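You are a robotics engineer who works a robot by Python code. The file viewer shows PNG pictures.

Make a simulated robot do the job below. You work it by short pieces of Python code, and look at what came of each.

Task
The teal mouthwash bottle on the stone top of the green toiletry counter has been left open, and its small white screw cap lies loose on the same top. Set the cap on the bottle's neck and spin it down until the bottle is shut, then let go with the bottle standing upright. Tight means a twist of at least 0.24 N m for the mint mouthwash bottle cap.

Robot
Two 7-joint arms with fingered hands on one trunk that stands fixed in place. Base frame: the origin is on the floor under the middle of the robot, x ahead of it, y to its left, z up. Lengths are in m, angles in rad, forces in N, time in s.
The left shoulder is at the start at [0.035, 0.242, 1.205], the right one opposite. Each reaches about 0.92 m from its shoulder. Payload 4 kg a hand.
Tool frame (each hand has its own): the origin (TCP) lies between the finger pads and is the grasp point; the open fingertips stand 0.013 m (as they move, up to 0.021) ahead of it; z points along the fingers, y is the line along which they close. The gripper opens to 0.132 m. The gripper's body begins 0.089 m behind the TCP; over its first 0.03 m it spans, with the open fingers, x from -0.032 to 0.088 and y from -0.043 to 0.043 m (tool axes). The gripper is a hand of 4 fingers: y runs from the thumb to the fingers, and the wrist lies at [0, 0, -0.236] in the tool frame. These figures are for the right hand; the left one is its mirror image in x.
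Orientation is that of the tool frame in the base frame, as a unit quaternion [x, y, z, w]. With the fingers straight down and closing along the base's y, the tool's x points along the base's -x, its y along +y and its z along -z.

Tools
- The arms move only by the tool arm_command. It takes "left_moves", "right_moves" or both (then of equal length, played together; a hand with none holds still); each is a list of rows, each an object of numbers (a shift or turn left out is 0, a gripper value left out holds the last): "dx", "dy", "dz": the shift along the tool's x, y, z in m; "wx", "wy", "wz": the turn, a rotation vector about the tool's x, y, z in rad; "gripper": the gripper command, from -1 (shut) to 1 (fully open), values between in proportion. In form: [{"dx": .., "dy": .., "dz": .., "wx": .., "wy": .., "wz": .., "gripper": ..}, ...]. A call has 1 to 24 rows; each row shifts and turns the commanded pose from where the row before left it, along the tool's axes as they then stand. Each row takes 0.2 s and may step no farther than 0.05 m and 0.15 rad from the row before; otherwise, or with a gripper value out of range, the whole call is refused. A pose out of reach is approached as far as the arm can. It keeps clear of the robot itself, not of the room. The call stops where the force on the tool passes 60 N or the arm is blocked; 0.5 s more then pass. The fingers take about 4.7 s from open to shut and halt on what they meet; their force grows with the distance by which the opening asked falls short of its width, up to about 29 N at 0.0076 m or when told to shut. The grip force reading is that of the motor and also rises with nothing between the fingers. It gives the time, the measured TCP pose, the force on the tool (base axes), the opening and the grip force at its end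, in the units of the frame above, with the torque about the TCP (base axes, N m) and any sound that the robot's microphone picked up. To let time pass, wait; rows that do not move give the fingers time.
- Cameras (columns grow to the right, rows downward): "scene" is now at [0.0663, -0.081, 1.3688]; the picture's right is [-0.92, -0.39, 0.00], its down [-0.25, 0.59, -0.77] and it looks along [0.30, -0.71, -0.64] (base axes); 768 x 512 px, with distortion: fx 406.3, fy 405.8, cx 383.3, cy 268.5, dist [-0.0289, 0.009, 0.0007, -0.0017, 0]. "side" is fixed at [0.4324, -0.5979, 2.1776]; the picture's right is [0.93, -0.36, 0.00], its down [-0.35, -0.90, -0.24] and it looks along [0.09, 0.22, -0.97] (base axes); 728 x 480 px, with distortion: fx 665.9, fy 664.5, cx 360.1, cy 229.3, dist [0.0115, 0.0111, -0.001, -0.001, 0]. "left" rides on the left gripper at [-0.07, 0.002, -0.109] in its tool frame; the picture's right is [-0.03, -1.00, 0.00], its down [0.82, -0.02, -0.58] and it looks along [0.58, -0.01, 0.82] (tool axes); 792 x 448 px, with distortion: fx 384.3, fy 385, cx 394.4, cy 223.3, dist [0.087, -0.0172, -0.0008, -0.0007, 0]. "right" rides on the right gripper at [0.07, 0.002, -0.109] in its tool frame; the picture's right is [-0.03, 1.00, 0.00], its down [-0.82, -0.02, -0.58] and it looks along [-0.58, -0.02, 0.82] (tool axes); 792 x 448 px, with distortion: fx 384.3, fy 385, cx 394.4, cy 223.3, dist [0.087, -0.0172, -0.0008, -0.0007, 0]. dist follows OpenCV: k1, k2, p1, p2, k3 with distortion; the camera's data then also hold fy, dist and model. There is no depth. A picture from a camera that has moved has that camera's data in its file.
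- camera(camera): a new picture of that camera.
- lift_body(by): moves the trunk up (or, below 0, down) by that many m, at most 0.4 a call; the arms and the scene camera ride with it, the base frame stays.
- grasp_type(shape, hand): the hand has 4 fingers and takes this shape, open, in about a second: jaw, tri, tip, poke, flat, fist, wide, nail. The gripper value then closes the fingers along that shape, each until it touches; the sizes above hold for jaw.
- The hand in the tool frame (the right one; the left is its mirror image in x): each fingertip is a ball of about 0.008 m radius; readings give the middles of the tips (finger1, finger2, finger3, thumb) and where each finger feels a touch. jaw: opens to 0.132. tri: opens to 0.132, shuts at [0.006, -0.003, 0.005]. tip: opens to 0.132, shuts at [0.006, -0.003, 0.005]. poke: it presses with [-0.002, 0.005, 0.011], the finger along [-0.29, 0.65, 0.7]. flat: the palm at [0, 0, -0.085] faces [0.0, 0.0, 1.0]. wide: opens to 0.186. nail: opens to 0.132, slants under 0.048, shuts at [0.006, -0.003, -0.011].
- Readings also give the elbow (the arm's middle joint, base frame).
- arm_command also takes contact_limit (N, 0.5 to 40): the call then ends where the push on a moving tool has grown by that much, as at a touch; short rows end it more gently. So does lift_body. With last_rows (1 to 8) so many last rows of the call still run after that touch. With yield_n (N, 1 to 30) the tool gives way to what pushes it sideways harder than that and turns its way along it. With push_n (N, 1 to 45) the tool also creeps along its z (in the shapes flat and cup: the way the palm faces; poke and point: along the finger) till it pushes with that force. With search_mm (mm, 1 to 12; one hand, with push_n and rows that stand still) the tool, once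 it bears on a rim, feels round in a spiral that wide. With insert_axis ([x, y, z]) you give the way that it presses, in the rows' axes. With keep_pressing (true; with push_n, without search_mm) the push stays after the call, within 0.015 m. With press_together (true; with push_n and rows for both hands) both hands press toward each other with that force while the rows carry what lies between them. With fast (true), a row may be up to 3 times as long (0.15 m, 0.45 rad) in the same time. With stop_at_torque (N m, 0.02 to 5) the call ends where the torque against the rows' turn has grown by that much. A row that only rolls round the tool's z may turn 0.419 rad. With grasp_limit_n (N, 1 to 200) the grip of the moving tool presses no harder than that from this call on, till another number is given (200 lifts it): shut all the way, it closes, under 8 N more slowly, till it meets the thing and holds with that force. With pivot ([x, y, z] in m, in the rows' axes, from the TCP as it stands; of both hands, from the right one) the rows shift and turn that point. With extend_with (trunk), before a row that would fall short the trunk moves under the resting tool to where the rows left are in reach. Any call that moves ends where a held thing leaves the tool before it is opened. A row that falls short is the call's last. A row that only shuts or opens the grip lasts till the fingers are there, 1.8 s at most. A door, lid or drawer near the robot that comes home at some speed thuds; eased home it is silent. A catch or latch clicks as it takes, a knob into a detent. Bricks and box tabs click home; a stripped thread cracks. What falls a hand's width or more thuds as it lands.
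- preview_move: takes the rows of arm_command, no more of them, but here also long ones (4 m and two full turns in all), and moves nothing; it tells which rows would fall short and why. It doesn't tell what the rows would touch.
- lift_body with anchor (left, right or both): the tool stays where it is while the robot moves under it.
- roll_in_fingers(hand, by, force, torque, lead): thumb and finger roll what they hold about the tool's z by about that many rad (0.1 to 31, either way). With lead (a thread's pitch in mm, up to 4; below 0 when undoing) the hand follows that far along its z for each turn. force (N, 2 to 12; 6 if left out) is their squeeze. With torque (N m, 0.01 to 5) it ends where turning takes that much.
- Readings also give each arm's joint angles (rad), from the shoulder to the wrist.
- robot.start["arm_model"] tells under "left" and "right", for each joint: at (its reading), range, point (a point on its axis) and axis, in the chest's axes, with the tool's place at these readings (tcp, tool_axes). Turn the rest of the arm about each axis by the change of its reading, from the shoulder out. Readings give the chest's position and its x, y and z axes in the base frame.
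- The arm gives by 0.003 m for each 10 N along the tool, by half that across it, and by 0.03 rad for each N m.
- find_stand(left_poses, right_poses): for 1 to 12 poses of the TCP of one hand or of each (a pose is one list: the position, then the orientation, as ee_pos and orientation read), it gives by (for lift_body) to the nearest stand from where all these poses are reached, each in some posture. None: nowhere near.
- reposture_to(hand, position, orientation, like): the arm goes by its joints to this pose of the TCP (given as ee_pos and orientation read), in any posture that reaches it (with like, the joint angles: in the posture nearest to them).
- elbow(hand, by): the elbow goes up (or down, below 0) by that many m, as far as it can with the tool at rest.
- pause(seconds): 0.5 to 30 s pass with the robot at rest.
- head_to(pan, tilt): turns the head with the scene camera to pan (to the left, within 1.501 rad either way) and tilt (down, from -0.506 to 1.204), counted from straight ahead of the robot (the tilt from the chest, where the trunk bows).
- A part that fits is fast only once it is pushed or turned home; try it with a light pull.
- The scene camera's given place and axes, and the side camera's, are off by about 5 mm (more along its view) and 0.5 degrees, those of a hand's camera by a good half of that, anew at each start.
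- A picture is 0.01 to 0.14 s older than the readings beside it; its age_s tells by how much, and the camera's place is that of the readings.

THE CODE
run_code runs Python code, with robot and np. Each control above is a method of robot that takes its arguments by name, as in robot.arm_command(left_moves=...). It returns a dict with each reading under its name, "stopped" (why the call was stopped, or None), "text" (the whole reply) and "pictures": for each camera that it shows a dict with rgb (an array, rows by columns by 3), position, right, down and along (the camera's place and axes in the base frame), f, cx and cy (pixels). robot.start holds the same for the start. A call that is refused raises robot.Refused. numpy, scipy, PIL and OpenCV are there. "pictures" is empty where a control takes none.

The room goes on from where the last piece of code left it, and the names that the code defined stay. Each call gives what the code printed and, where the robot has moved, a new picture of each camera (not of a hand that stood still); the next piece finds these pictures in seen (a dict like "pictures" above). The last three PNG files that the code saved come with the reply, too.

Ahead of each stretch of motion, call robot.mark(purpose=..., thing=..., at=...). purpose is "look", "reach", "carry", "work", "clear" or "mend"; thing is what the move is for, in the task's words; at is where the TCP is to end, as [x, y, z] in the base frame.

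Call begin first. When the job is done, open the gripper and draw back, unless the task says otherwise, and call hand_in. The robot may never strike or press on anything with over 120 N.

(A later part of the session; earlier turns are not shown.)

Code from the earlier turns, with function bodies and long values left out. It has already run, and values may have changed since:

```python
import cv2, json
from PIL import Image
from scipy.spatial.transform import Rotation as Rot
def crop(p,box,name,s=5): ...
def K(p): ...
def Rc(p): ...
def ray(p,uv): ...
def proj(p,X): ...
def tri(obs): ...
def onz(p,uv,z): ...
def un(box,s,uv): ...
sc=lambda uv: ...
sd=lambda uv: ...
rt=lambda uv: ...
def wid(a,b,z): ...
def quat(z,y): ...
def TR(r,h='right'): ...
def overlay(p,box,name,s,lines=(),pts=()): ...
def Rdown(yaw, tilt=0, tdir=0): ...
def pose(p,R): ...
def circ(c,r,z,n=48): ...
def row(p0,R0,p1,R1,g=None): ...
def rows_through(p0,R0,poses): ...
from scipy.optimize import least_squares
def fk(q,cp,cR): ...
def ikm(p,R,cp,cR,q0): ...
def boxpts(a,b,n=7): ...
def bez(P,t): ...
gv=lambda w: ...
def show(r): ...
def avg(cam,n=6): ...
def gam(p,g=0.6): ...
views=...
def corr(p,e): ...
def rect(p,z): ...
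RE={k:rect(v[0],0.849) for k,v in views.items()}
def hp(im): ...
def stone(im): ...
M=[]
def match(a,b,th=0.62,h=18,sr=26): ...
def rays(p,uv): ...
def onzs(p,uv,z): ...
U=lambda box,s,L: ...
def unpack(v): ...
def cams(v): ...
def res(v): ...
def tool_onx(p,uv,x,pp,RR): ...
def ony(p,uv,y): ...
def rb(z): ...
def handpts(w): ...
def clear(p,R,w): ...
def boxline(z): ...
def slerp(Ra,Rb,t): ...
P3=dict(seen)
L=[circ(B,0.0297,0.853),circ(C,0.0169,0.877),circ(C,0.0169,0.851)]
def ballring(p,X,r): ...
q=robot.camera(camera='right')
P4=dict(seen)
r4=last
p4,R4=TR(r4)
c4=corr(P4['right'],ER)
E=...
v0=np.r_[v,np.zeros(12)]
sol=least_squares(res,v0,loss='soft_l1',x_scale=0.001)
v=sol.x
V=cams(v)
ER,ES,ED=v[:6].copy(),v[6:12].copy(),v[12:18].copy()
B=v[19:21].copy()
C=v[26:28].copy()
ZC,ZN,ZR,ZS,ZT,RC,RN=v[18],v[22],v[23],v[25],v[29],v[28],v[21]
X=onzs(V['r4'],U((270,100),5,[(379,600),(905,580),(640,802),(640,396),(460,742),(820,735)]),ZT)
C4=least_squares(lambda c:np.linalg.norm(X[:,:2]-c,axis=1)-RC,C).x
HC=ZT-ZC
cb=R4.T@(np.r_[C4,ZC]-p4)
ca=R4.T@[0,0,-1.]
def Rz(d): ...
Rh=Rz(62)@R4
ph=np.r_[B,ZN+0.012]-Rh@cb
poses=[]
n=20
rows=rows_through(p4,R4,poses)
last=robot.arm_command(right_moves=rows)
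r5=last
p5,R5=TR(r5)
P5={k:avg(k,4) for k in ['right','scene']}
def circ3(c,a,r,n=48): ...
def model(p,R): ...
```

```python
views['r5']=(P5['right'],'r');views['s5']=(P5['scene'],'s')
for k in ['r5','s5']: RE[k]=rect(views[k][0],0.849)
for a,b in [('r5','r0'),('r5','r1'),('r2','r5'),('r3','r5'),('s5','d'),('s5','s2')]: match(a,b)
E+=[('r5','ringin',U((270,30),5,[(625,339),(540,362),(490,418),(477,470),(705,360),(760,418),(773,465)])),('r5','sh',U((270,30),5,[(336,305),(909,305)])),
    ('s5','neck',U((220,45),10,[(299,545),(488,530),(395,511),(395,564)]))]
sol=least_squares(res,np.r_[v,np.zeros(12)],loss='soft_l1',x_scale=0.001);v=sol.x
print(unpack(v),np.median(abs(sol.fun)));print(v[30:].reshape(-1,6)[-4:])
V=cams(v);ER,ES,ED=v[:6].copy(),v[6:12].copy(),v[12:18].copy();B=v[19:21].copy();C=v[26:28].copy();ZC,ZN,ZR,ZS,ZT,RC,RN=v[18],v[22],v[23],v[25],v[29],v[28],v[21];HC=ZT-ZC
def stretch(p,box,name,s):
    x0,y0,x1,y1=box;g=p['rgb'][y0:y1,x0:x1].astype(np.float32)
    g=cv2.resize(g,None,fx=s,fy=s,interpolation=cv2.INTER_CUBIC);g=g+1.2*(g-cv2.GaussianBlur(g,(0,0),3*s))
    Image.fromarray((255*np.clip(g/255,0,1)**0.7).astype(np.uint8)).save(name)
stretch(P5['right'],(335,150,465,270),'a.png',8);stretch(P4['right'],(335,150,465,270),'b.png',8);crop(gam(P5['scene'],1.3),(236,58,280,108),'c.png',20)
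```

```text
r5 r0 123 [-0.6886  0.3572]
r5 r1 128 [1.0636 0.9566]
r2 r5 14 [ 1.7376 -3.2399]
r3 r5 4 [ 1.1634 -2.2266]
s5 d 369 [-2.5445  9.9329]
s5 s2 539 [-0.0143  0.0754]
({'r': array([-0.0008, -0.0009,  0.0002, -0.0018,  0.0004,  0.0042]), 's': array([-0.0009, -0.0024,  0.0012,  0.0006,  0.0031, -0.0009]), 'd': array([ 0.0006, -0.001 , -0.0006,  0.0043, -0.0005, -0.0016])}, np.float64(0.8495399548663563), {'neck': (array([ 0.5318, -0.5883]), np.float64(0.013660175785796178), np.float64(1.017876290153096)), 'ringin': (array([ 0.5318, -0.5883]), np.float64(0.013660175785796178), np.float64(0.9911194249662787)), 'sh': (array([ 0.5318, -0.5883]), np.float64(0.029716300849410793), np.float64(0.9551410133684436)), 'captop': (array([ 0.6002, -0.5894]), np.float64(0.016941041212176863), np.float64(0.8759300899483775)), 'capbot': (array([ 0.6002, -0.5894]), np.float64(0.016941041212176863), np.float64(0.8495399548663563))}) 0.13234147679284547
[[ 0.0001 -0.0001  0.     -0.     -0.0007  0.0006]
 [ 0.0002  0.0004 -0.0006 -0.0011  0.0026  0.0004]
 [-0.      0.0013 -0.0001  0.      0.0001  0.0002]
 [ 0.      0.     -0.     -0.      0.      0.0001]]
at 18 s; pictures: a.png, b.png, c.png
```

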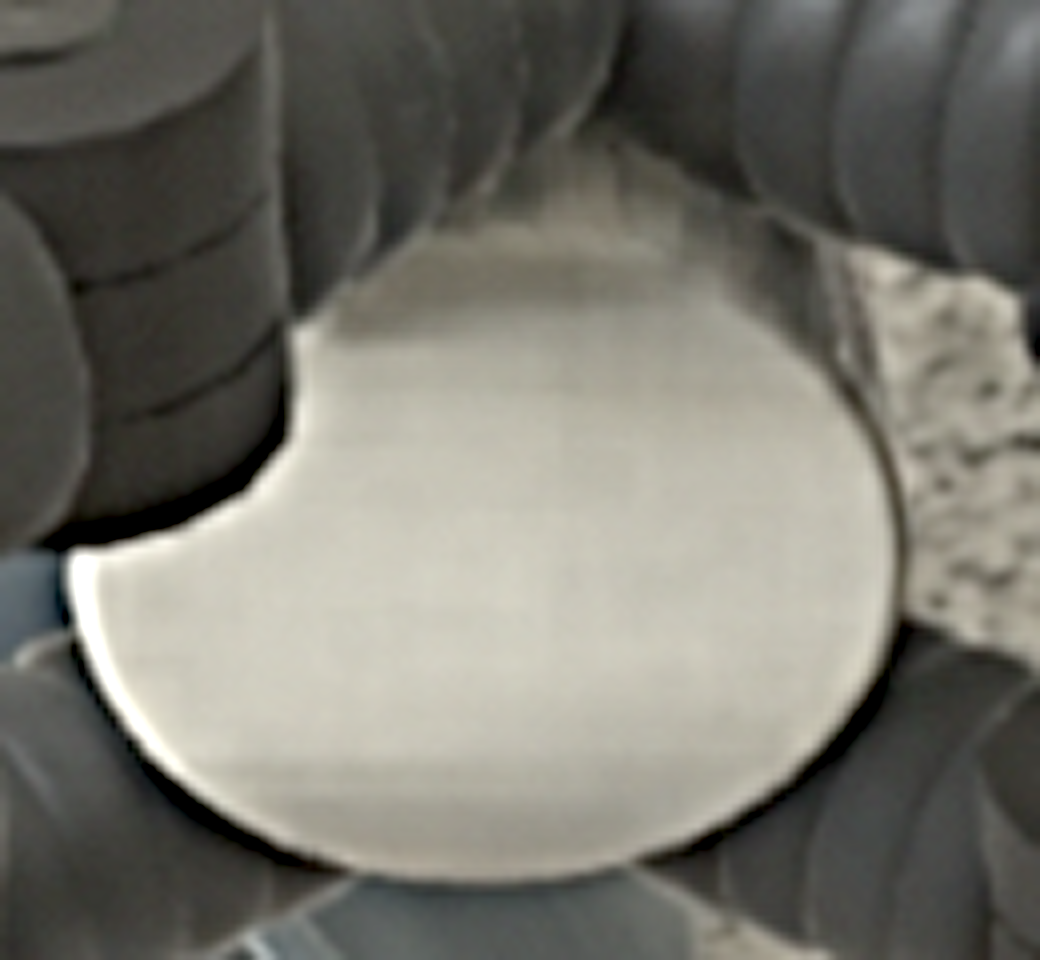

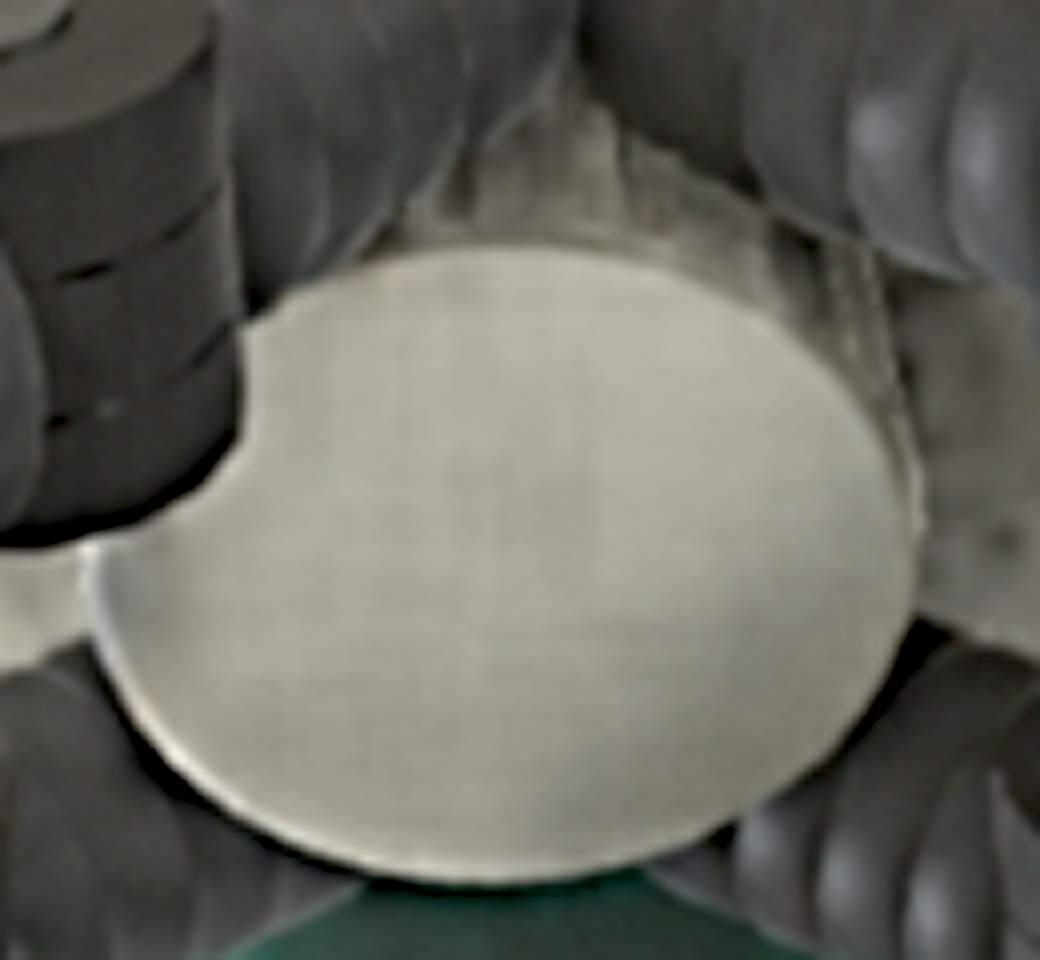

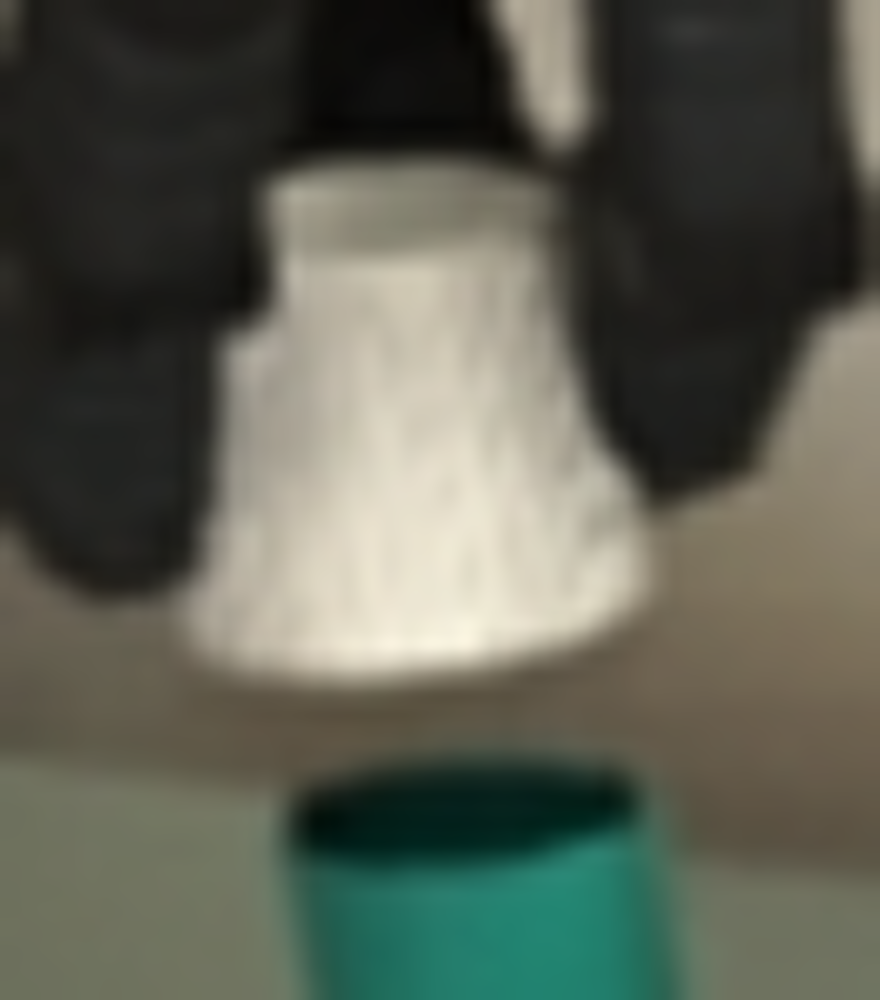

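```python
from scipy.ndimage import map_coordinates
def refine(p,pts,cen,sign=-1,w=2.0):
    g=cv2.cvtColor(p['rgb'],cv2.COLOR_RGB2GRAY).astype(float);out=[]
    for u in pts:
        n=(u-cen);n/=np.linalg.norm(n);s=np.linspace(-w,w,41);xy=u+s[:,None]*n
        d=sign*np.gradient(map_coordinates(g,[xy[:,1],xy[:,0]],order=3));out.append(xy[np.argmax(d)])
    return np.array(out)
def cres(p,uv,c,a,r):
    d=rays(p,uv);o=p['position'];X=o+d*(((c-o)@a)/(d@a))[:,None]
    curve=proj(p,circ3(c,a,r,720));out=[]
    for u,x in zip(uv,X):
        i=np.argmin(((curve[:-1]-u)**2).sum(1));t=curve[i+1]-curve[i];t/=np.linalg.norm(t);e=u-curve[i];out.append(t[0]*e[1]-t[1]*e[0])
    return np.array(out)
def silres(p,uv,c,a,r):
    d=rays(p,uv);o=p['position'];n=np.cross(d,a);n/=np.linalg.norm(n,axis=1)[:,None]
    return (abs(n@(c-o))-r)/np.linalg.norm(c-o)*p['f']
bx=(335,150)
t5=np.r_[refine(P5['right'],U(bx,8,[(67,570),(80,640),(110,700),(160,765),(230,820),(310,860),(400,880),(490,884),(580,875),(670,848),(750,808),(820,750),(875,670),(898,590),(895,500),(865,420),(815,355)]),np.array(un(bx,8,(485,560)))),U(bx,8,[(540,235),(640,248)])]
t4=refine(P4['right'],U(bx,8,[(80,580),(110,690),(165,765),(235,820),(320,862),(410,882),(500,886),(590,877),(680,850),(770,805),(840,745),(895,665),(910,560),(895,470),(860,395),(790,322),(700,272),(600,247),(500,243),(400,256),(310,290)]),np.array(un(bx,8,(497,562))))
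t3=proj(V['r3'],circ(C,0.0166,ZT,24));t3=refine(P3['right'],t3,t3.mean(0),w=3)
def ax(x): a=np.array([x[3],x[4],-1.]);return a/np.linalg.norm(a)
for k,t,c0 in [('r3',t3,np.r_[C,ZT]),('r4',t4,np.r_[C,ZT]),('r5',t5,p5+R5@(cb-ca*HC))]:
    s=least_squares(lambda x:cres(V[k],t,x[:3],ax(x),0.0167),np.r_[c0,0,0],loss='soft_l1',f_scale=0.3,x_scale=[.001]*3+[.05]*2,diff_step=None);print(k,s.x,s.fun.std())
bs=(236,58)
sb=U(bs,20,[(185,640),(230,672),(300,686),(380,688),(460,680),(540,660),(600,635),(652,590)]);st=U(bs,20,[(300,168),(400,155),(480,162),(545,178),(320,256),(400,255),(480,240),(535,220)])
def f(x):
    a=ax(x);return np.r_[cres(V['r5'],t5,x[:3],a,0.0167)/0.4,cres(V['s5'],sb,x[:3]+a*HC,a,RC)/0.3,cres(V['s5'],st,x[:3],a,0.0163)/0.4,silres(V['r5'],U(bx,8,[(853,255),(872,330),(888,400)]),x[:3],a,RC)/0.5]
s=least_squares(f,s.x,loss='soft_l1',x_scale=[.001]*3+[.05]*2);print(s.x,s.fun.round(1),np.sqrt(np.diag(np.linalg.inv(s.jac.T@s.jac))))
a5=ax(s.x);b5=s.x[:3]+a5*HC;print('bottom',b5,'model',p5+R5@cb,'neck',B,ZN,'axis in tool',R5.T@a5,'bottom in tool',R5.T@(b5-p5))
```

```text
r3 [ 0.5998 -0.589   0.8761  0.0291 -0.0236] 0.7965044057653424
r4 [ 0.5994 -0.5893  0.8775 -0.0013  0.0135] 0.29303714366104966
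r5 [ 0.5318 -0.588   1.0576 -0.0182 -0.0423] 0.3364093857375575
[ 0.5323 -0.5869  1.0589 -0.0041 -0.0328] [ 2.7  2.4  1.1  0.1 -0.3 -0.1 -0.4  0.3  0.3  0.4  0.6  0.2 -0.7  1.1
  1.1  1.6  1.6  0.6 -2.2  0.  -0.5 -0.8 -0.9 -0.8 -0.2  0.4  0.1 -0.5
 -1.2 -0.8 -0.6  4.5  3.5  3.1  2.8 -1.6  0.3  1.6] [0.0001 0.0002 0.0002 0.0092 0.0091]
bottom [ 0.5321 -0.5878  1.0325] model [ 0.533  -0.589   1.0306] neck [ 0.5318 -0.5883] 1.017876290153096 axis in tool [0.0658 0.014  0.9977] bottom in tool [ 0.0006 -0.0004  0.0194]
at 18 s; pictures: none, as the robot has not moved
```

```python
ca=np.array([0.070,0.010,1.]);ca/=np.linalg.norm(ca);cb=np.array([0.0004,-0.0002,0.0197])
def level(R):
    a=R@ca;w=np.cross(a,[0,0,-1.]);return Rot.from_rotvec(w).as_matrix()@R
Rl5=level(R5);b0=p5+R5@cb
dz=np.cumsum([0.003,0.004,0.003,0.002]+[0.002]*13)
poses=[]
for i,d in enumerate(dz):
    R=slerp(R5,Rl5,min(1,(i+1)/3));poses.append((b0+[0,0,-d]-R@cb,R))
rows=rows_through(p5,R5,poses)
last=robot.arm_command(right_moves=rows,contact_limit=3);show(last)
r6=last;p6,R6=TR(r6);P6={k:avg(k,4) for k in ['right','scene']};print('cap bottom',p6+R6@cb,'below rim',ZN-(p6+R6@cb)[2],R6@ca)
def model(p,R): return [circ(B,RN,ZR),circ(B,0.0297,ZS),circ3(p+R@cb,R@ca,RC),circ3(p+R@(cb-ca*HC),R@ca,RC)]
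overlay(gam(corr(P6['right'],ER),0.6),(270,30,530,300),'a.png',4,model(p6,R6))
overlay(gam(corr(P6['scene'],ES),0.7),(220,55,310,215),'b.png',8,model(p6,R6))
```

```text
clock: 19.8
right_ee_pos: [0.5318, -0.586, 1.0366]
right_orientation: [0.856, 0.515, -0.032, 0.016]
right_force: [1.4, -0.2, 2.4]
right_wrist_torque: [-0.03, -0.01, 0.0]
right_width: 0.0057
right_grasp_force: 27.2
right_shape: jaw
right_fingertips: [[0.0176, 0.011, 0.0044], [-0.018, 0.0098, 0.0043], [-0.0176, -0.0115, 0.0038], [0.0206, -0.0008, 0.0014]]
right_touch: [[0.0146, 0.008, 0.0072], [-0.0148, 0.0085, 0.004], [-0.015, -0.0089, 0.0053], [0.0171, 0.0011, 0.0019]]
right_joint angles: [-0.469, 2.215, 0.648, 1.031, -1.147, 1.761, -2.766]
right_elbow: [0.224, -0.5131, 1.2079]
right joints allow a turn about the tool's z of: [5.934, -0.175]
trunk travel left (down, up): [-0.272, 0.483]
chest position: [0.0487, 0.0003, 1.045]
stopped in row 8 (right hand): the force on the tool changed by as much as was asked; the commanded pose now lies on the row's line, as far along as the tool got
cap bottom [ 0.5311 -0.5867  1.0169] below rim 0.0009532326524530621 [ 0.0032 -0.0034 -1.    ]
at 20 s; pictures: scene, right, side, a.png, b.png
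```

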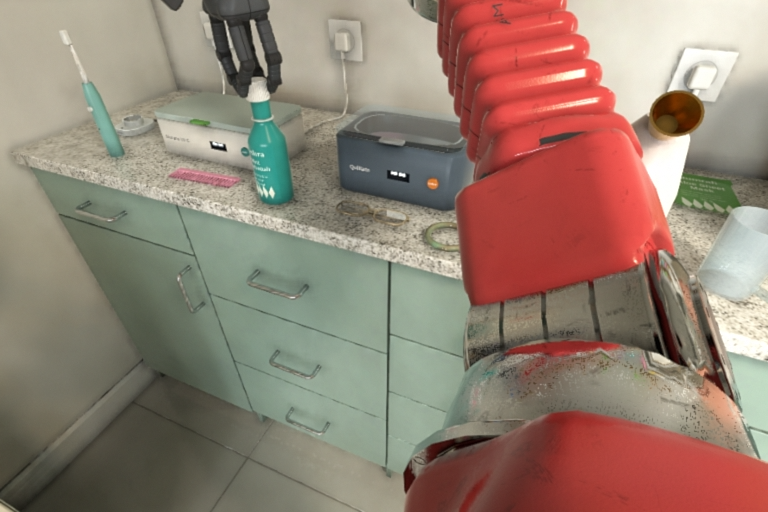

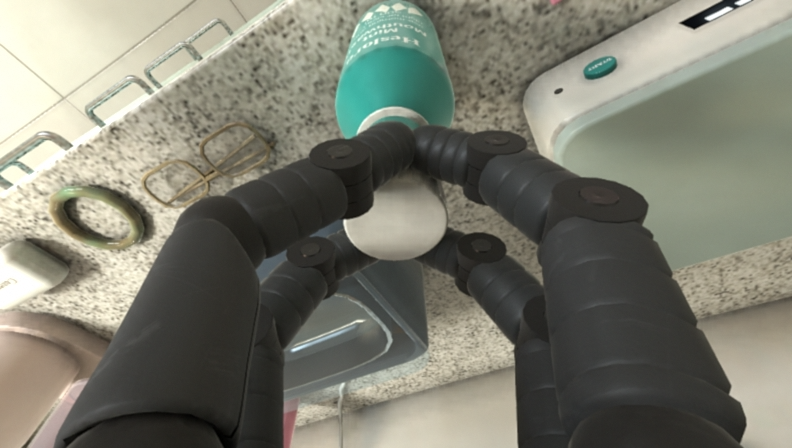

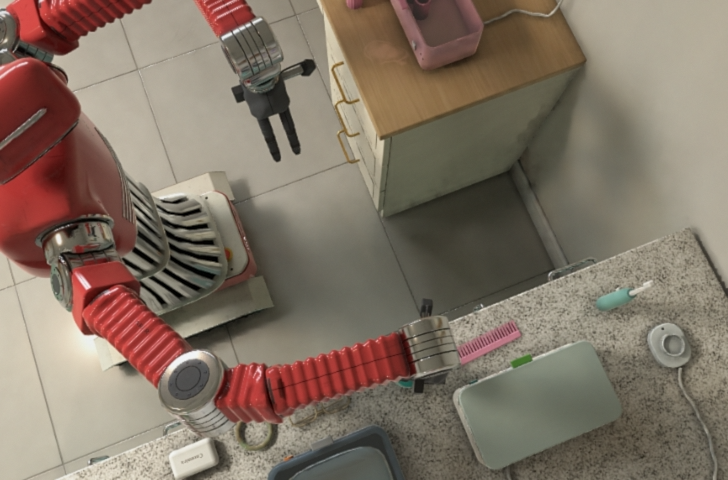

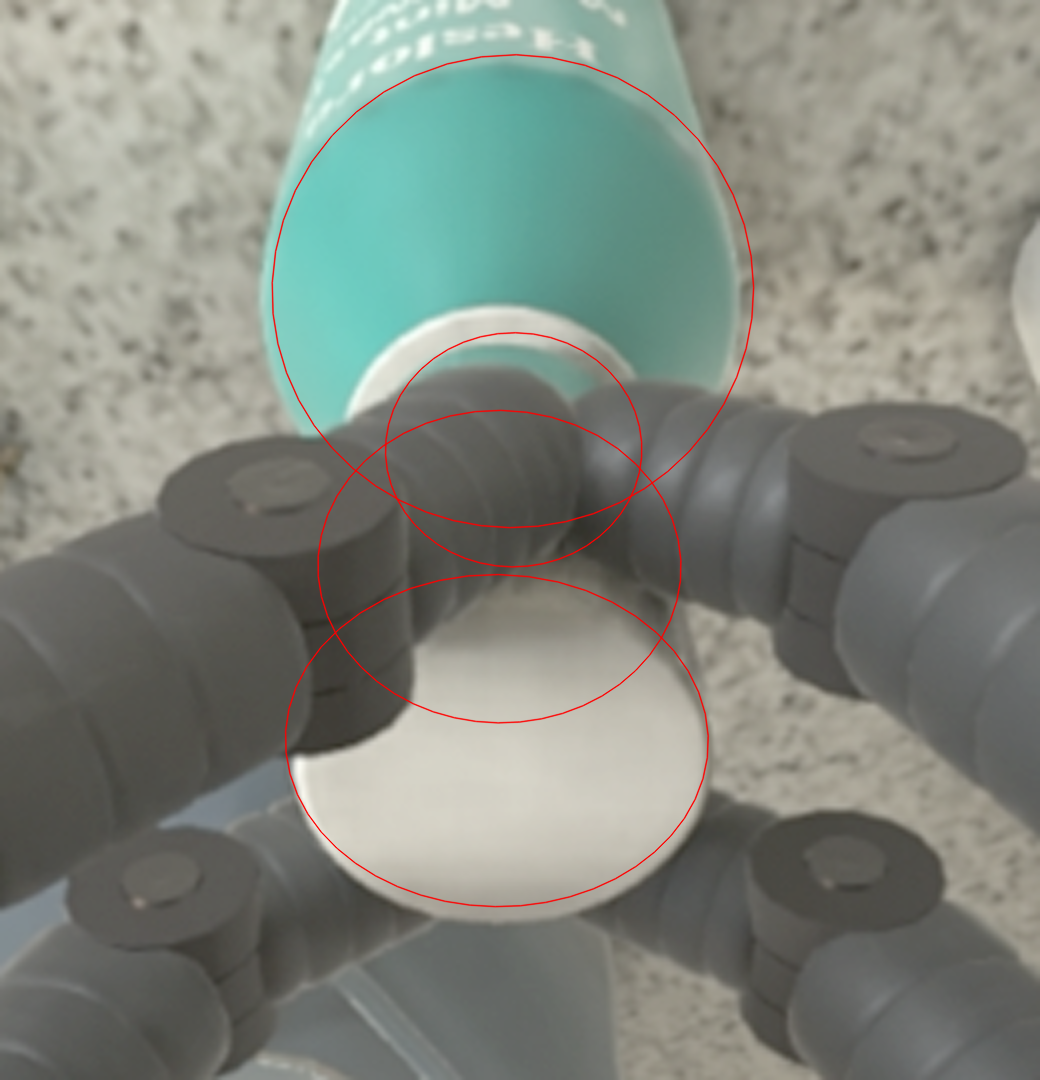

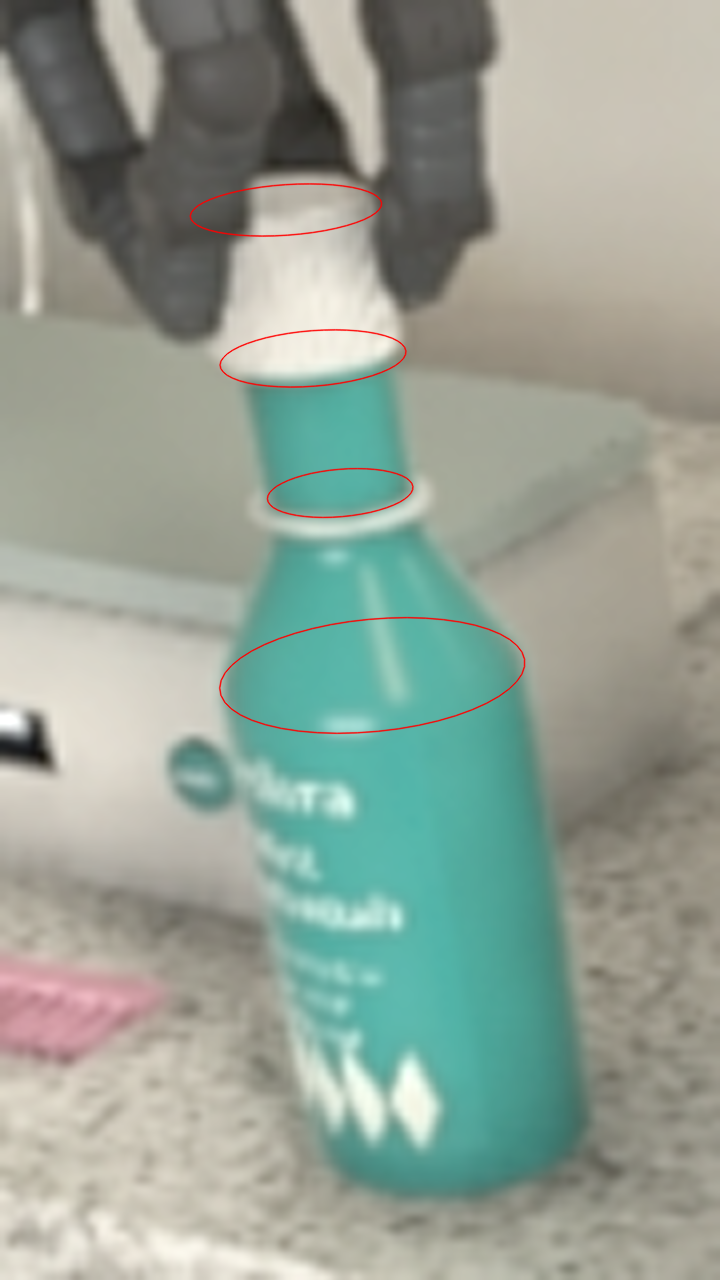

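```python
views['r6']=(P6['right'],'r');views['s6']=(P6['scene'],'s')
for k in ['r6','s6']: RE[k]=rect(views[k][0],0.849)
for a,b in [('r6','r0'),('r6','r1'),('r5','r6'),('r2','r6'),('s6','s5'),('s6','s2')]: match(a,b)
E+=[('r6','sh',U((270,30),4,[(259,295),(742,290)])),('r6','ringin',U((270,30),4,[(500,345),(450,354),(550,354),(412,381),(590,380)]))]
def res(v):
    e,zc,cs=unpack(v);V=cams(v);o=[]
    for a,b,ua,ub in M: o.append((proj(V[b],onzs(V[a],ua,zc))-ub).ravel()/0.5)
    for k,c,uv in E:
        cc,r,z=cs[c];X=onzs(V[k],uv,z);d=X[:,:2]-cc;X[:,:2]=cc+d/np.linalg.norm(d,axis=1)[:,None]*r
        o.append((proj(V[k],X)-uv).ravel()/0.5)
    o+= [e['r'][:3]/0.0025,e['r'][3:]/0.005,e['s'][:3]/0.005,e['s'][3:]/0.009,e['d'][:3]/0.006,e['d'][3:]/0.009,(v[30:].reshape(-1,6)/[7e-4,7e-4,7e-4,1.5e-3,1.5e-3,1.5e-3]).ravel()]
    return np.concatenate(o)
sol=least_squares(res,np.r_[v,np.zeros(12)],loss='soft_l1',x_scale=0.001,max_nfev=25);v=sol.x
print(unpack(v),np.median(abs(sol.fun)));print(v[30:].reshape(-1,6))
V=cams(v);ER,ES,ED=v[:6].copy(),v[6:12].copy(),v[12:18].copy();B=v[19:21].copy();C=v[26:28].copy();ZC,ZN,ZR,ZS,ZT,RC,RN=v[18],v[22],v[23],v[25],v[29],v[28],v[21];HC=ZT-ZC
stretch(P6['right'],(335,150,465,270),'a.png',8);crop(gam(P6['scene'],1.0),(236,70,286,126),'b.png',20)
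overlay(gam(V['s6'],1.0),(236,70,286,126),'c.png',20,[circ(B,RN,ZR),circ(B,RN,ZN),circ(B,RC,ZN),circ(B,RC,ZN+HC)])
```

```text
r6 r0 109 [ 2.2379 -1.1637]
r6 r1 114 [ 4.0389 -0.6055]
r5 r6 229 [-2.977   1.4918]
r2 r6 20 [-0.5385 -1.8026]
s6 s5 580 [-0.0727 -0.1686]
s6 s2 540 [-0.0668 -0.097 ]
({'r': array([-0.0006, -0.0012,  0.0001, -0.0019,  0.0002,  0.0055]), 's': array([-0.0012, -0.002 ,  0.0008,  0.0005,  0.0038, -0.0001]), 'd': array([ 0.0003, -0.0005, -0.0015,  0.0047, -0.0001, -0.0005])}, np.float64(0.8492787628919477), {'neck': (array([ 0.5316, -0.5884]), np.float64(0.013625909413590962), np.float64(1.017672460782838)), 'ringin': (array([ 0.5316, -0.5884]), np.float64(0.013625909413590962), np.float64(0.990817399166961)), 'sh': (array([ 0.5316, -0.5884]), np.float64(0.029807479493526082), np.float64(0.9548469684540505)), 'captop': (array([ 0.6002, -0.5896]), np.float64(0.01695758994135678), np.float64(0.8756339068060687)), 'capbot': (array([ 0.6002, -0.5896]), np.float64(0.01695758994135678), np.float64(0.8492787628919477))}) 0.12658663532843661
[[-0.0006  0.0001  0.     -0.001   0.0004 -0.0013]
 [ 0.0004 -0.0006  0.0001  0.0004 -0.0001 -0.0002]
 [-0.0007 -0.0005  0.0005 -0.0001 -0.0027 -0.001 ]
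 [ 0.     -0.0003  0.0002 -0.0001 -0.0001 -0.0002]
 [-0.0001  0.0001 -0.      0.      0.0002  0.0001]
 [ 0.     -0.     -0.      0.0001 -0.     -0.    ]
 [ 0.0003  0.      0.0002 -0.0003 -0.0014  0.0003]
 [ 0.0001  0.0006 -0.0005 -0.0009  0.0035  0.001 ]
 [-0.0003  0.0019 -0.      0.001  -0.     -0.0001]
 [ 0.      0.0002 -0.0002  0.0002  0.0001  0.0001]
 [ 0.0008 -0.0007 -0.0003  0.0007  0.0009  0.0022]
 [ 0.      0.     -0.     -0.0001 -0.      0.0001]]
at 20 s; pictures: a.png, b.png, c.png
```

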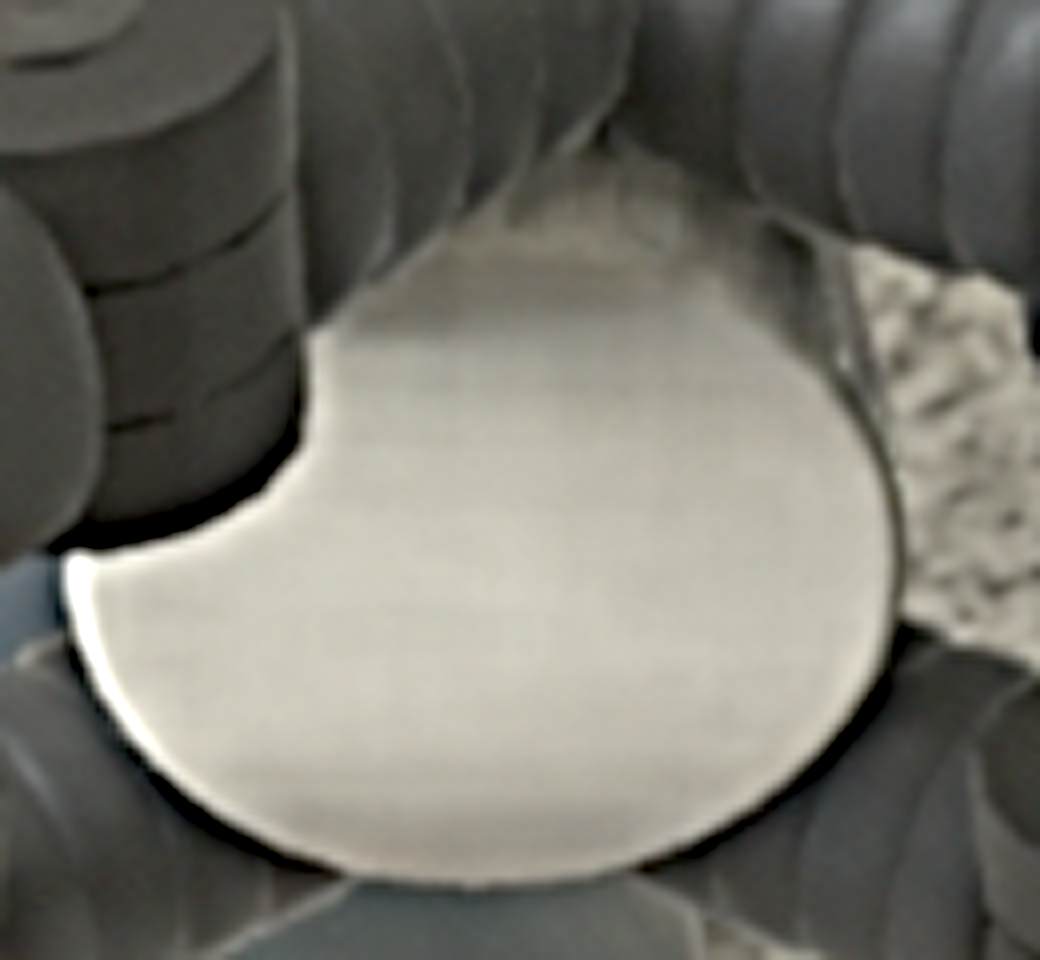

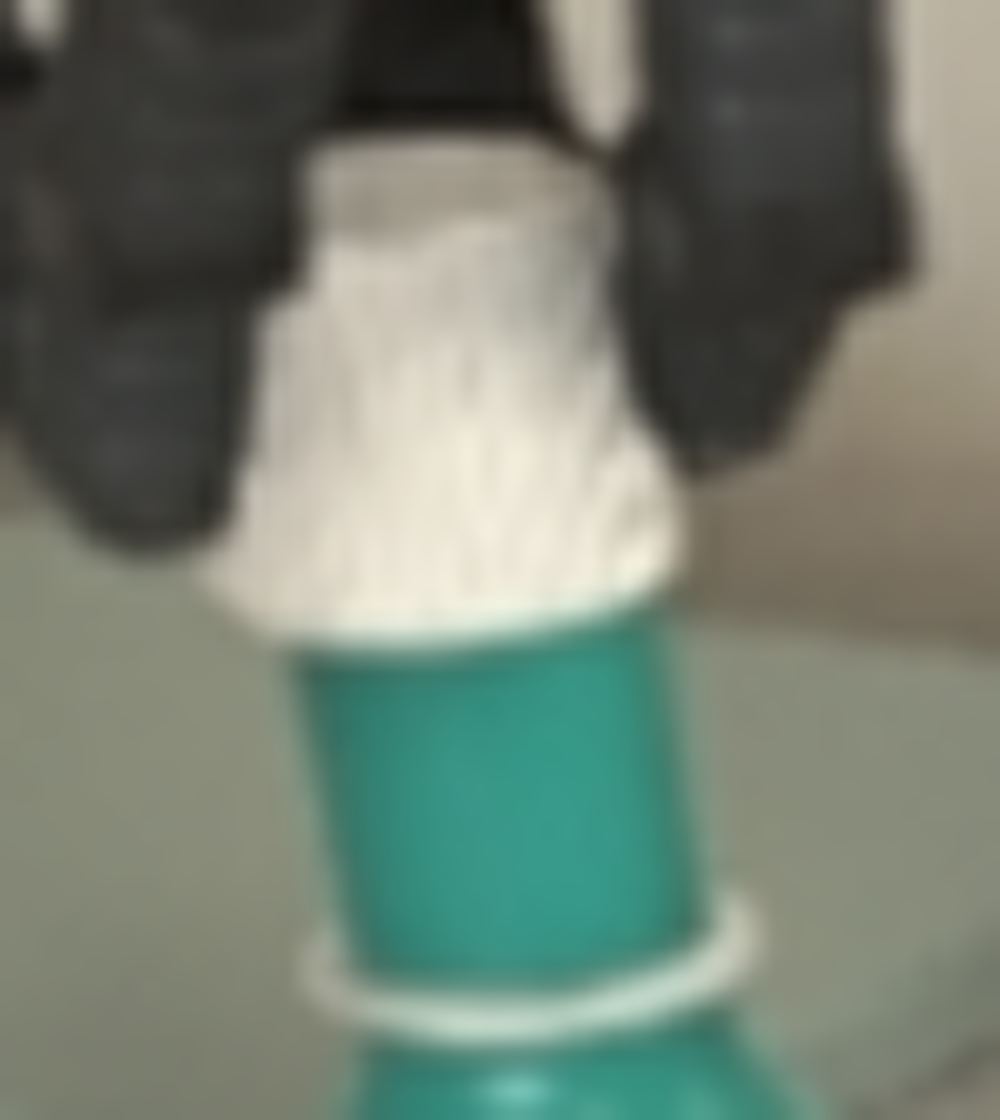

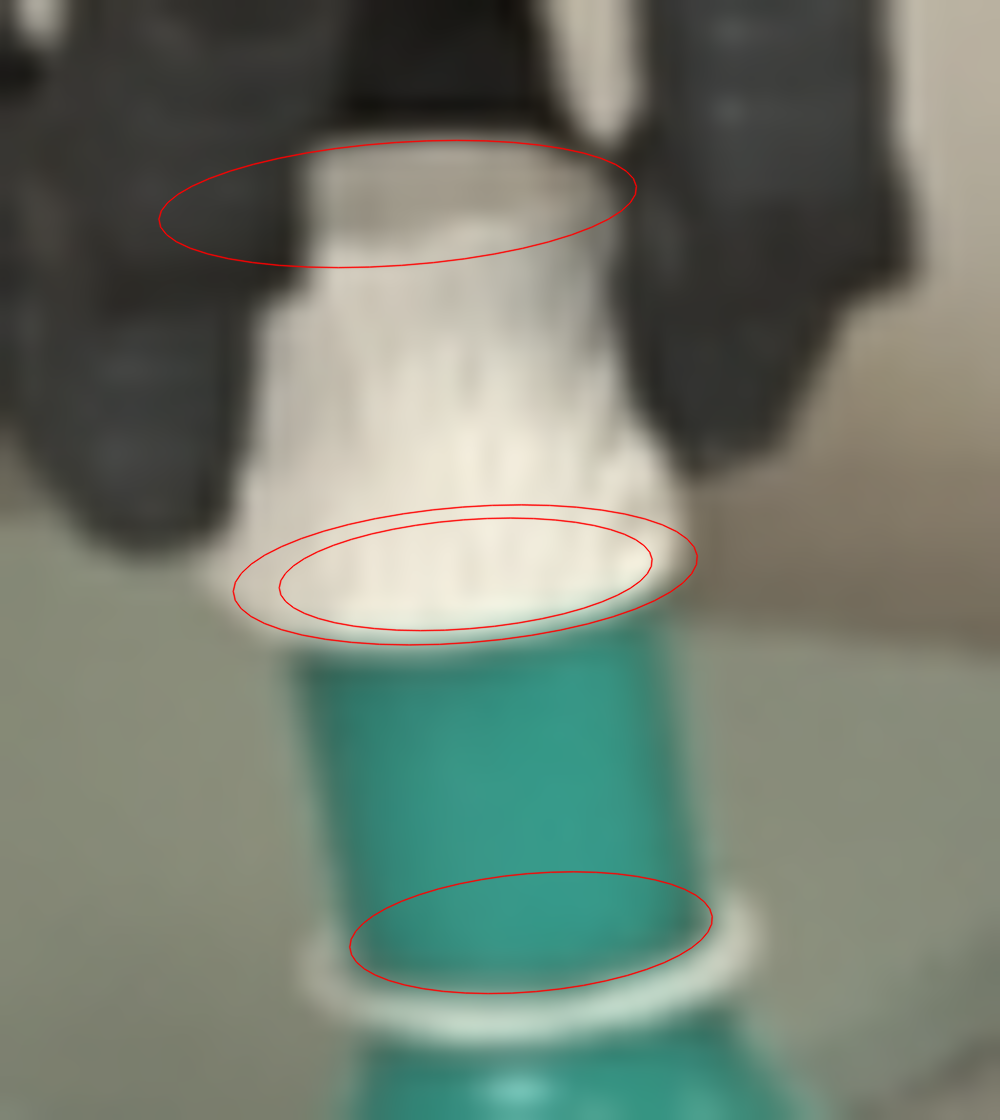

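```python
t6=np.r_[refine(P6['right'],t5[:-2],np.array(un(bx,8,(485,560)))),U(bx,8,[(540,240),(640,252)])]
bs=(236,70)
sb=U(bs,20,[(202,578),(250,628),(320,650),(400,652),(480,645),(560,626),(630,602),(675,572),(688,535)]);st=U(bs,20,[(350,138),(450,128),(540,137),(600,163),(360,245),(440,232),(520,210)])
def f(x,ws=1):
    a=ax(x);return np.r_[cres(V['r6'],t6,x[:3],a,0.0167)/0.4,ws*cres(V['s6'],sb,x[:3]+a*(HC+0.0006),a,RC+0.0005)/0.3,ws*cres(V['s6'],st,x[:3],a,0.0163)/0.8,silres(V['r6'],U(bx,8,[(852,255),(870,330),(886,400)]),x[:3],a,RC)/0.4,(x[2]-HC-ZN)/0.0007]
for ws in [0,1]:
    s=least_squares(lambda x:f(x,ws),np.r_[B,ZN+HC,0.001,0.001],loss='soft_l1',x_scale=[.001]*3+[.05]*2)
    a6=ax(s.x);b6=s.x[:3]+a6*HC;print('top off',s.x[:2]-B,'bottom off',b6[:2]-B,b6[2]-ZN,'axis',a6,s.fun.round(1))
```

```text
top off [0.0002 0.0008] bottom off [0.0003 0.0005] -0.0005750438658200796 axis [ 0.0017 -0.0121 -0.9999] [ 0.5  0.5  0.1 -0.7 -0.6  0.  -0.2  0.6  0.   0.5  0.2 -0.1 -1.2  1.3
  0.4  0.3  1.4  0.2 -2.9 -0.   0.   0.   0.   0.   0.   0.   0.  -0.
 -0.  -0.  -0.  -0.   0.   0.   0.  -1.1  0.9  2.5 -0.8]
top off [0.0007 0.0017] bottom off [0.0009 0.0018] 0.0006572613276367711 axis [ 0.0081  0.0044 -1.    ] [ 2.8  2.5  1.9  0.5  0.1  0.2 -0.3  0.3 -0.3  0.2  0.2  0.3 -0.4  2.4
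  1.5  1.3  2.1  0.2 -2.7 -0.6  1.  -0.4 -0.1  0.2  1.1  1.3  0.5 -3.2
 -0.2 -0.6 -0.7 -0.5  0.9  1.2  1.6 -2.4 -0.3  1.2  0.9]
at 20 s; pictures: none, as the robot has not moved
```

```python
last=robot.arm_command(right_moves=rows_through(p6,R6,[(p6+[0,0,0.0012],R6),(p6+[-0.0007,-0.0012,0.0015],R6)]));show(last)
r7=last;p7,R7=TR(r7);P7={k:avg(k,4) for k in ['right','scene']}
overlay(corr(P7['scene'],ES),(236,70,286,126),'c.png',20,[circ(B,RN,ZR),circ(B,RN,ZN),circ(B,RC,ZN+0.001),circ(B,RC,ZN+HC+0.001)])
def localize(p,ref='r6'):
    # pose of a hand picture from the stone's speckles
    views['t']=(corr(p,ER),'r');RE['t']=rect(views['t'][0],0.849);n=len(M)
    for b in [ref,'r0','r1']: match('t',b)
    mm=M[n:];del M[n:];p0=views.pop('t')[0]
    g=lambda e:np.concatenate([(proj(corr(p0,e),onzs(V[b],ub,ZC))-ua).ravel()/0.3 for a,b,ua,ub in mm]+[e/np.array([1e-3]*3+[2e-3]*3)])
    e=least_squares(g,np.zeros(6),loss='soft_l1',x_scale=0.001).x;return corr(p0,e)
c7=localize(P7['right']);c6=localize(P6['right'])
bc=Rc(c6).T@(np.r_[B+[0.0006,0.0012],ZN]-c6['position'])
print('mouth now off by',c7['position']+Rc(c7)@bc-np.r_[B,ZN])
```

```text
clock: 20.4
right_ee_pos: [0.5317, -0.5888, 1.0387]
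right_orientation: [0.856, 0.515, -0.032, 0.015]
right_force: [-1.2, 0.4, 0.0]
right_wrist_torque: [-0.01, 0.0, 0.0]
right_width: 0.0056
right_grasp_force: 20.3
right_shape: jaw
right_fingertips: [[0.0176, 0.011, 0.0044], [-0.0179, 0.0109, 0.0038], [-0.0183, -0.012, 0.0037], [0.0209, -0.0011, 0.0023]]
right_touch: [[0.0155, 0.0065, 0.0064], [-0.0144, 0.0078, 0.0036], [-0.0146, -0.0084, 0.0043], [0.017, -0.0002, 0.0022]]
right_joint angles: [-0.466, 2.215, 0.646, 1.028, -1.147, 1.765, -2.77]
right_elbow: [0.2237, -0.5144, 1.2096]
right joints allow a turn about the tool's z of: [5.934, -0.175]
trunk travel left (down, up): [-0.272, 0.483]
chest position: [0.0488, 0.0002, 1.045]
t r6 330 [-2.1148  1.3959]
t r0 106 [-0.0246  0.0773]
t r1 107 [1.7545 0.6921]
t r6 360 [-0.5685  0.8247]
t r0 110 [ 1.6508 -0.4507]
t r1 113 [3.4107 0.1342]
mouth now off by [-0.0006  0.0001  0.0016]
at 20 s; pictures: scene, side, c.png
```

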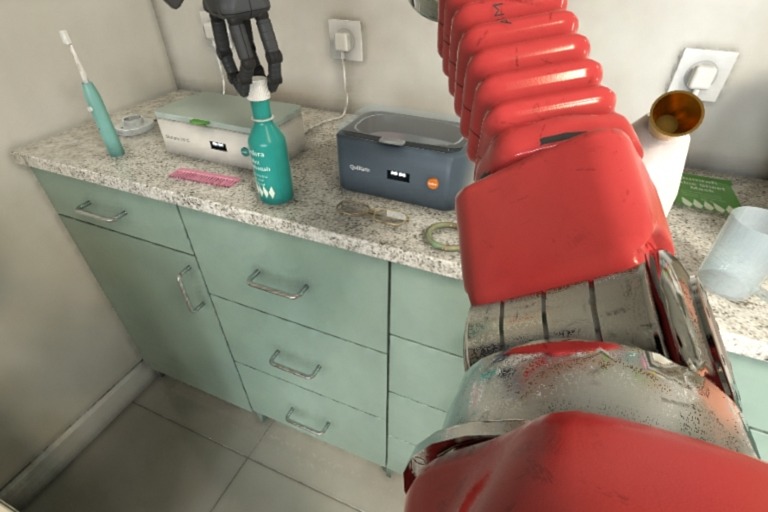

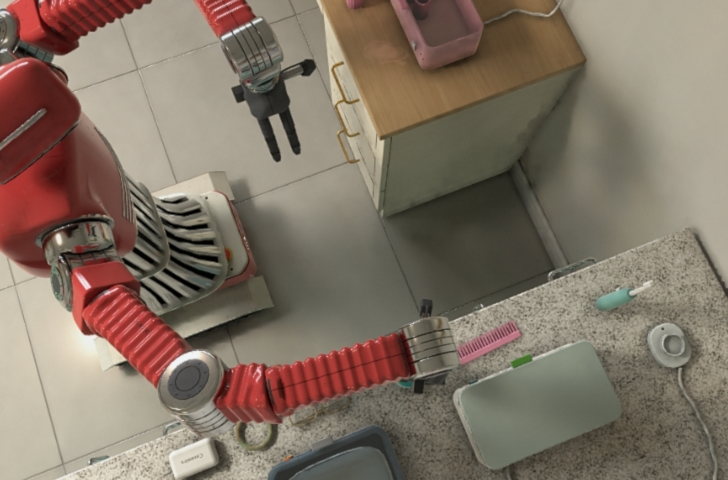

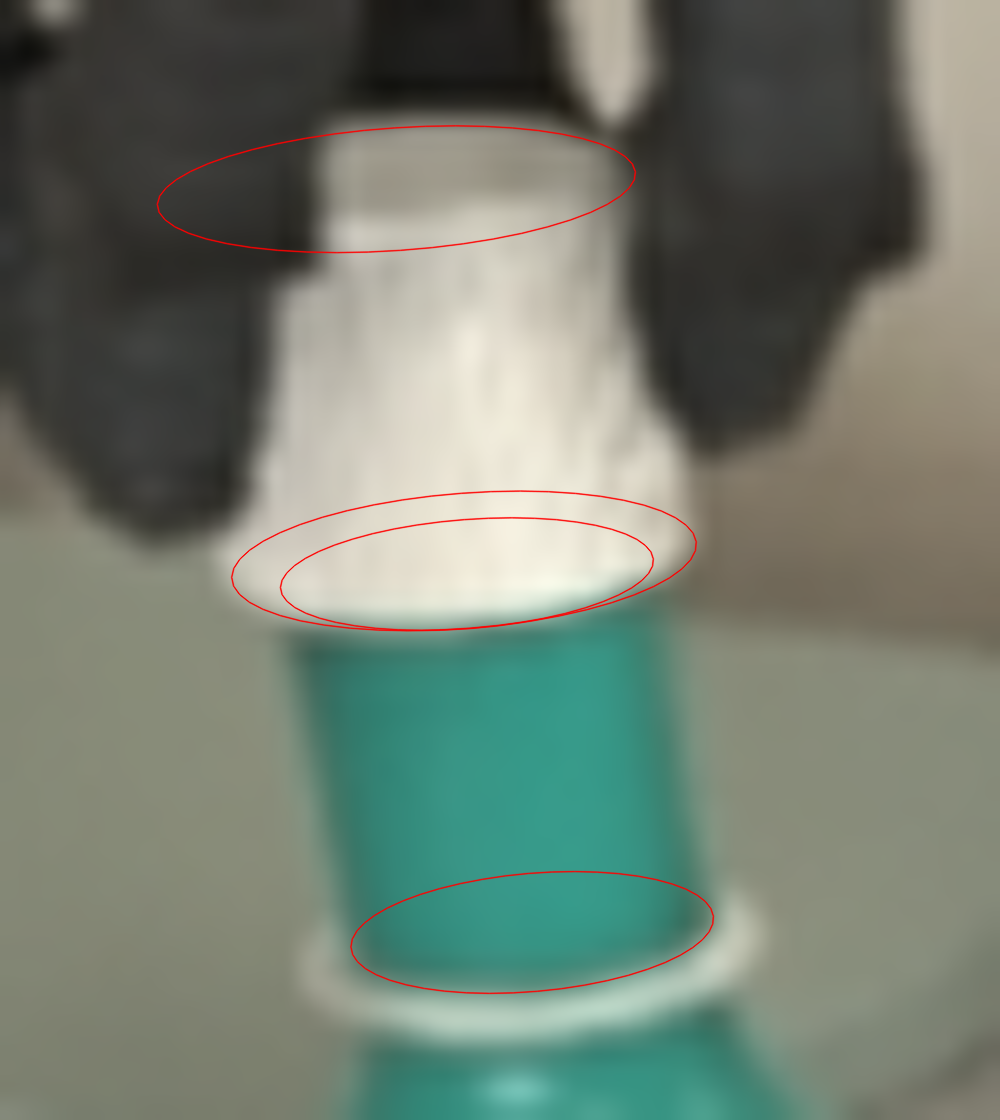

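```python
dz=np.cumsum([0.0005,0.001,0.001,0.0015]+[0.002]*12)
rows=rows_through(p7,R7,[(p7+[0.0002,-0.0004,-d],R7) for d in dz])
last=robot.arm_command(right_moves=rows,contact_limit=3);show(last)
def look(r,box=(220,55,310,215)):
    p,R=TR(r);P={k:avg(k,4) for k in ['right','scene']};print('cap bottom',p+R@cb,'below rim',ZN-(p+R@cb)[2],R@ca,'yaw',np.degrees(np.arctan2(R[1,0],R[0,0])))
    overlay(gam(corr(P['right'],ER),0.6),(270,0,530,300),'a.png',4,model(p,R))
    overlay(gam(corr(P['scene'],ES),0.8),box,'b.png',8,model(p,R))
    return P
r8=last;P8=look(last)
```

```text
clock: 23.8
right_ee_pos: [0.532, -0.5879, 1.0163]
right_orientation: [0.856, 0.515, -0.031, 0.016]
right_force: [-0.3, 0.4, 0.6]
right_wrist_torque: [-0.05, -0.09, -0.01]
right_width: 0.0047
right_grasp_force: 20.2
right_shape: jaw
right_fingertips: [[0.0176, 0.011, 0.0044], [-0.0181, 0.0101, 0.0037], [-0.0183, -0.012, 0.0037], [0.0211, -0.0017, 0.0014]]
right_touch: [[0.0139, 0.0081, 0.0084], [-0.0155, 0.0081, 0.0041], [-0.0153, -0.0087, 0.0042], [0.0169, -0.0008, 0.0016]]
right_joint angles: [-0.473, 2.185, 0.632, 1.079, -1.157, 1.721, -2.747]
right_elbow: [0.2208, -0.5209, 1.2012]
right joints allow a turn about the tool's z of: [5.934, -0.175]
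trunk travel left (down, up): [-0.272, 0.484]
chest position: [0.0488, 0.0002, 1.045]
stopped in row 15 (right hand): the force on the tool changed by as much as was asked; the commanded pose now lies on the row's line, as far along as the tool got
cap bottom [ 0.5313 -0.5886  0.9966] below rim 0.021051406876527068 [ 0.0049 -0.0024 -1.    ] yaw 62.07430961686693
at 24 s; pictures: scene, right, side, a.png, b.png
```

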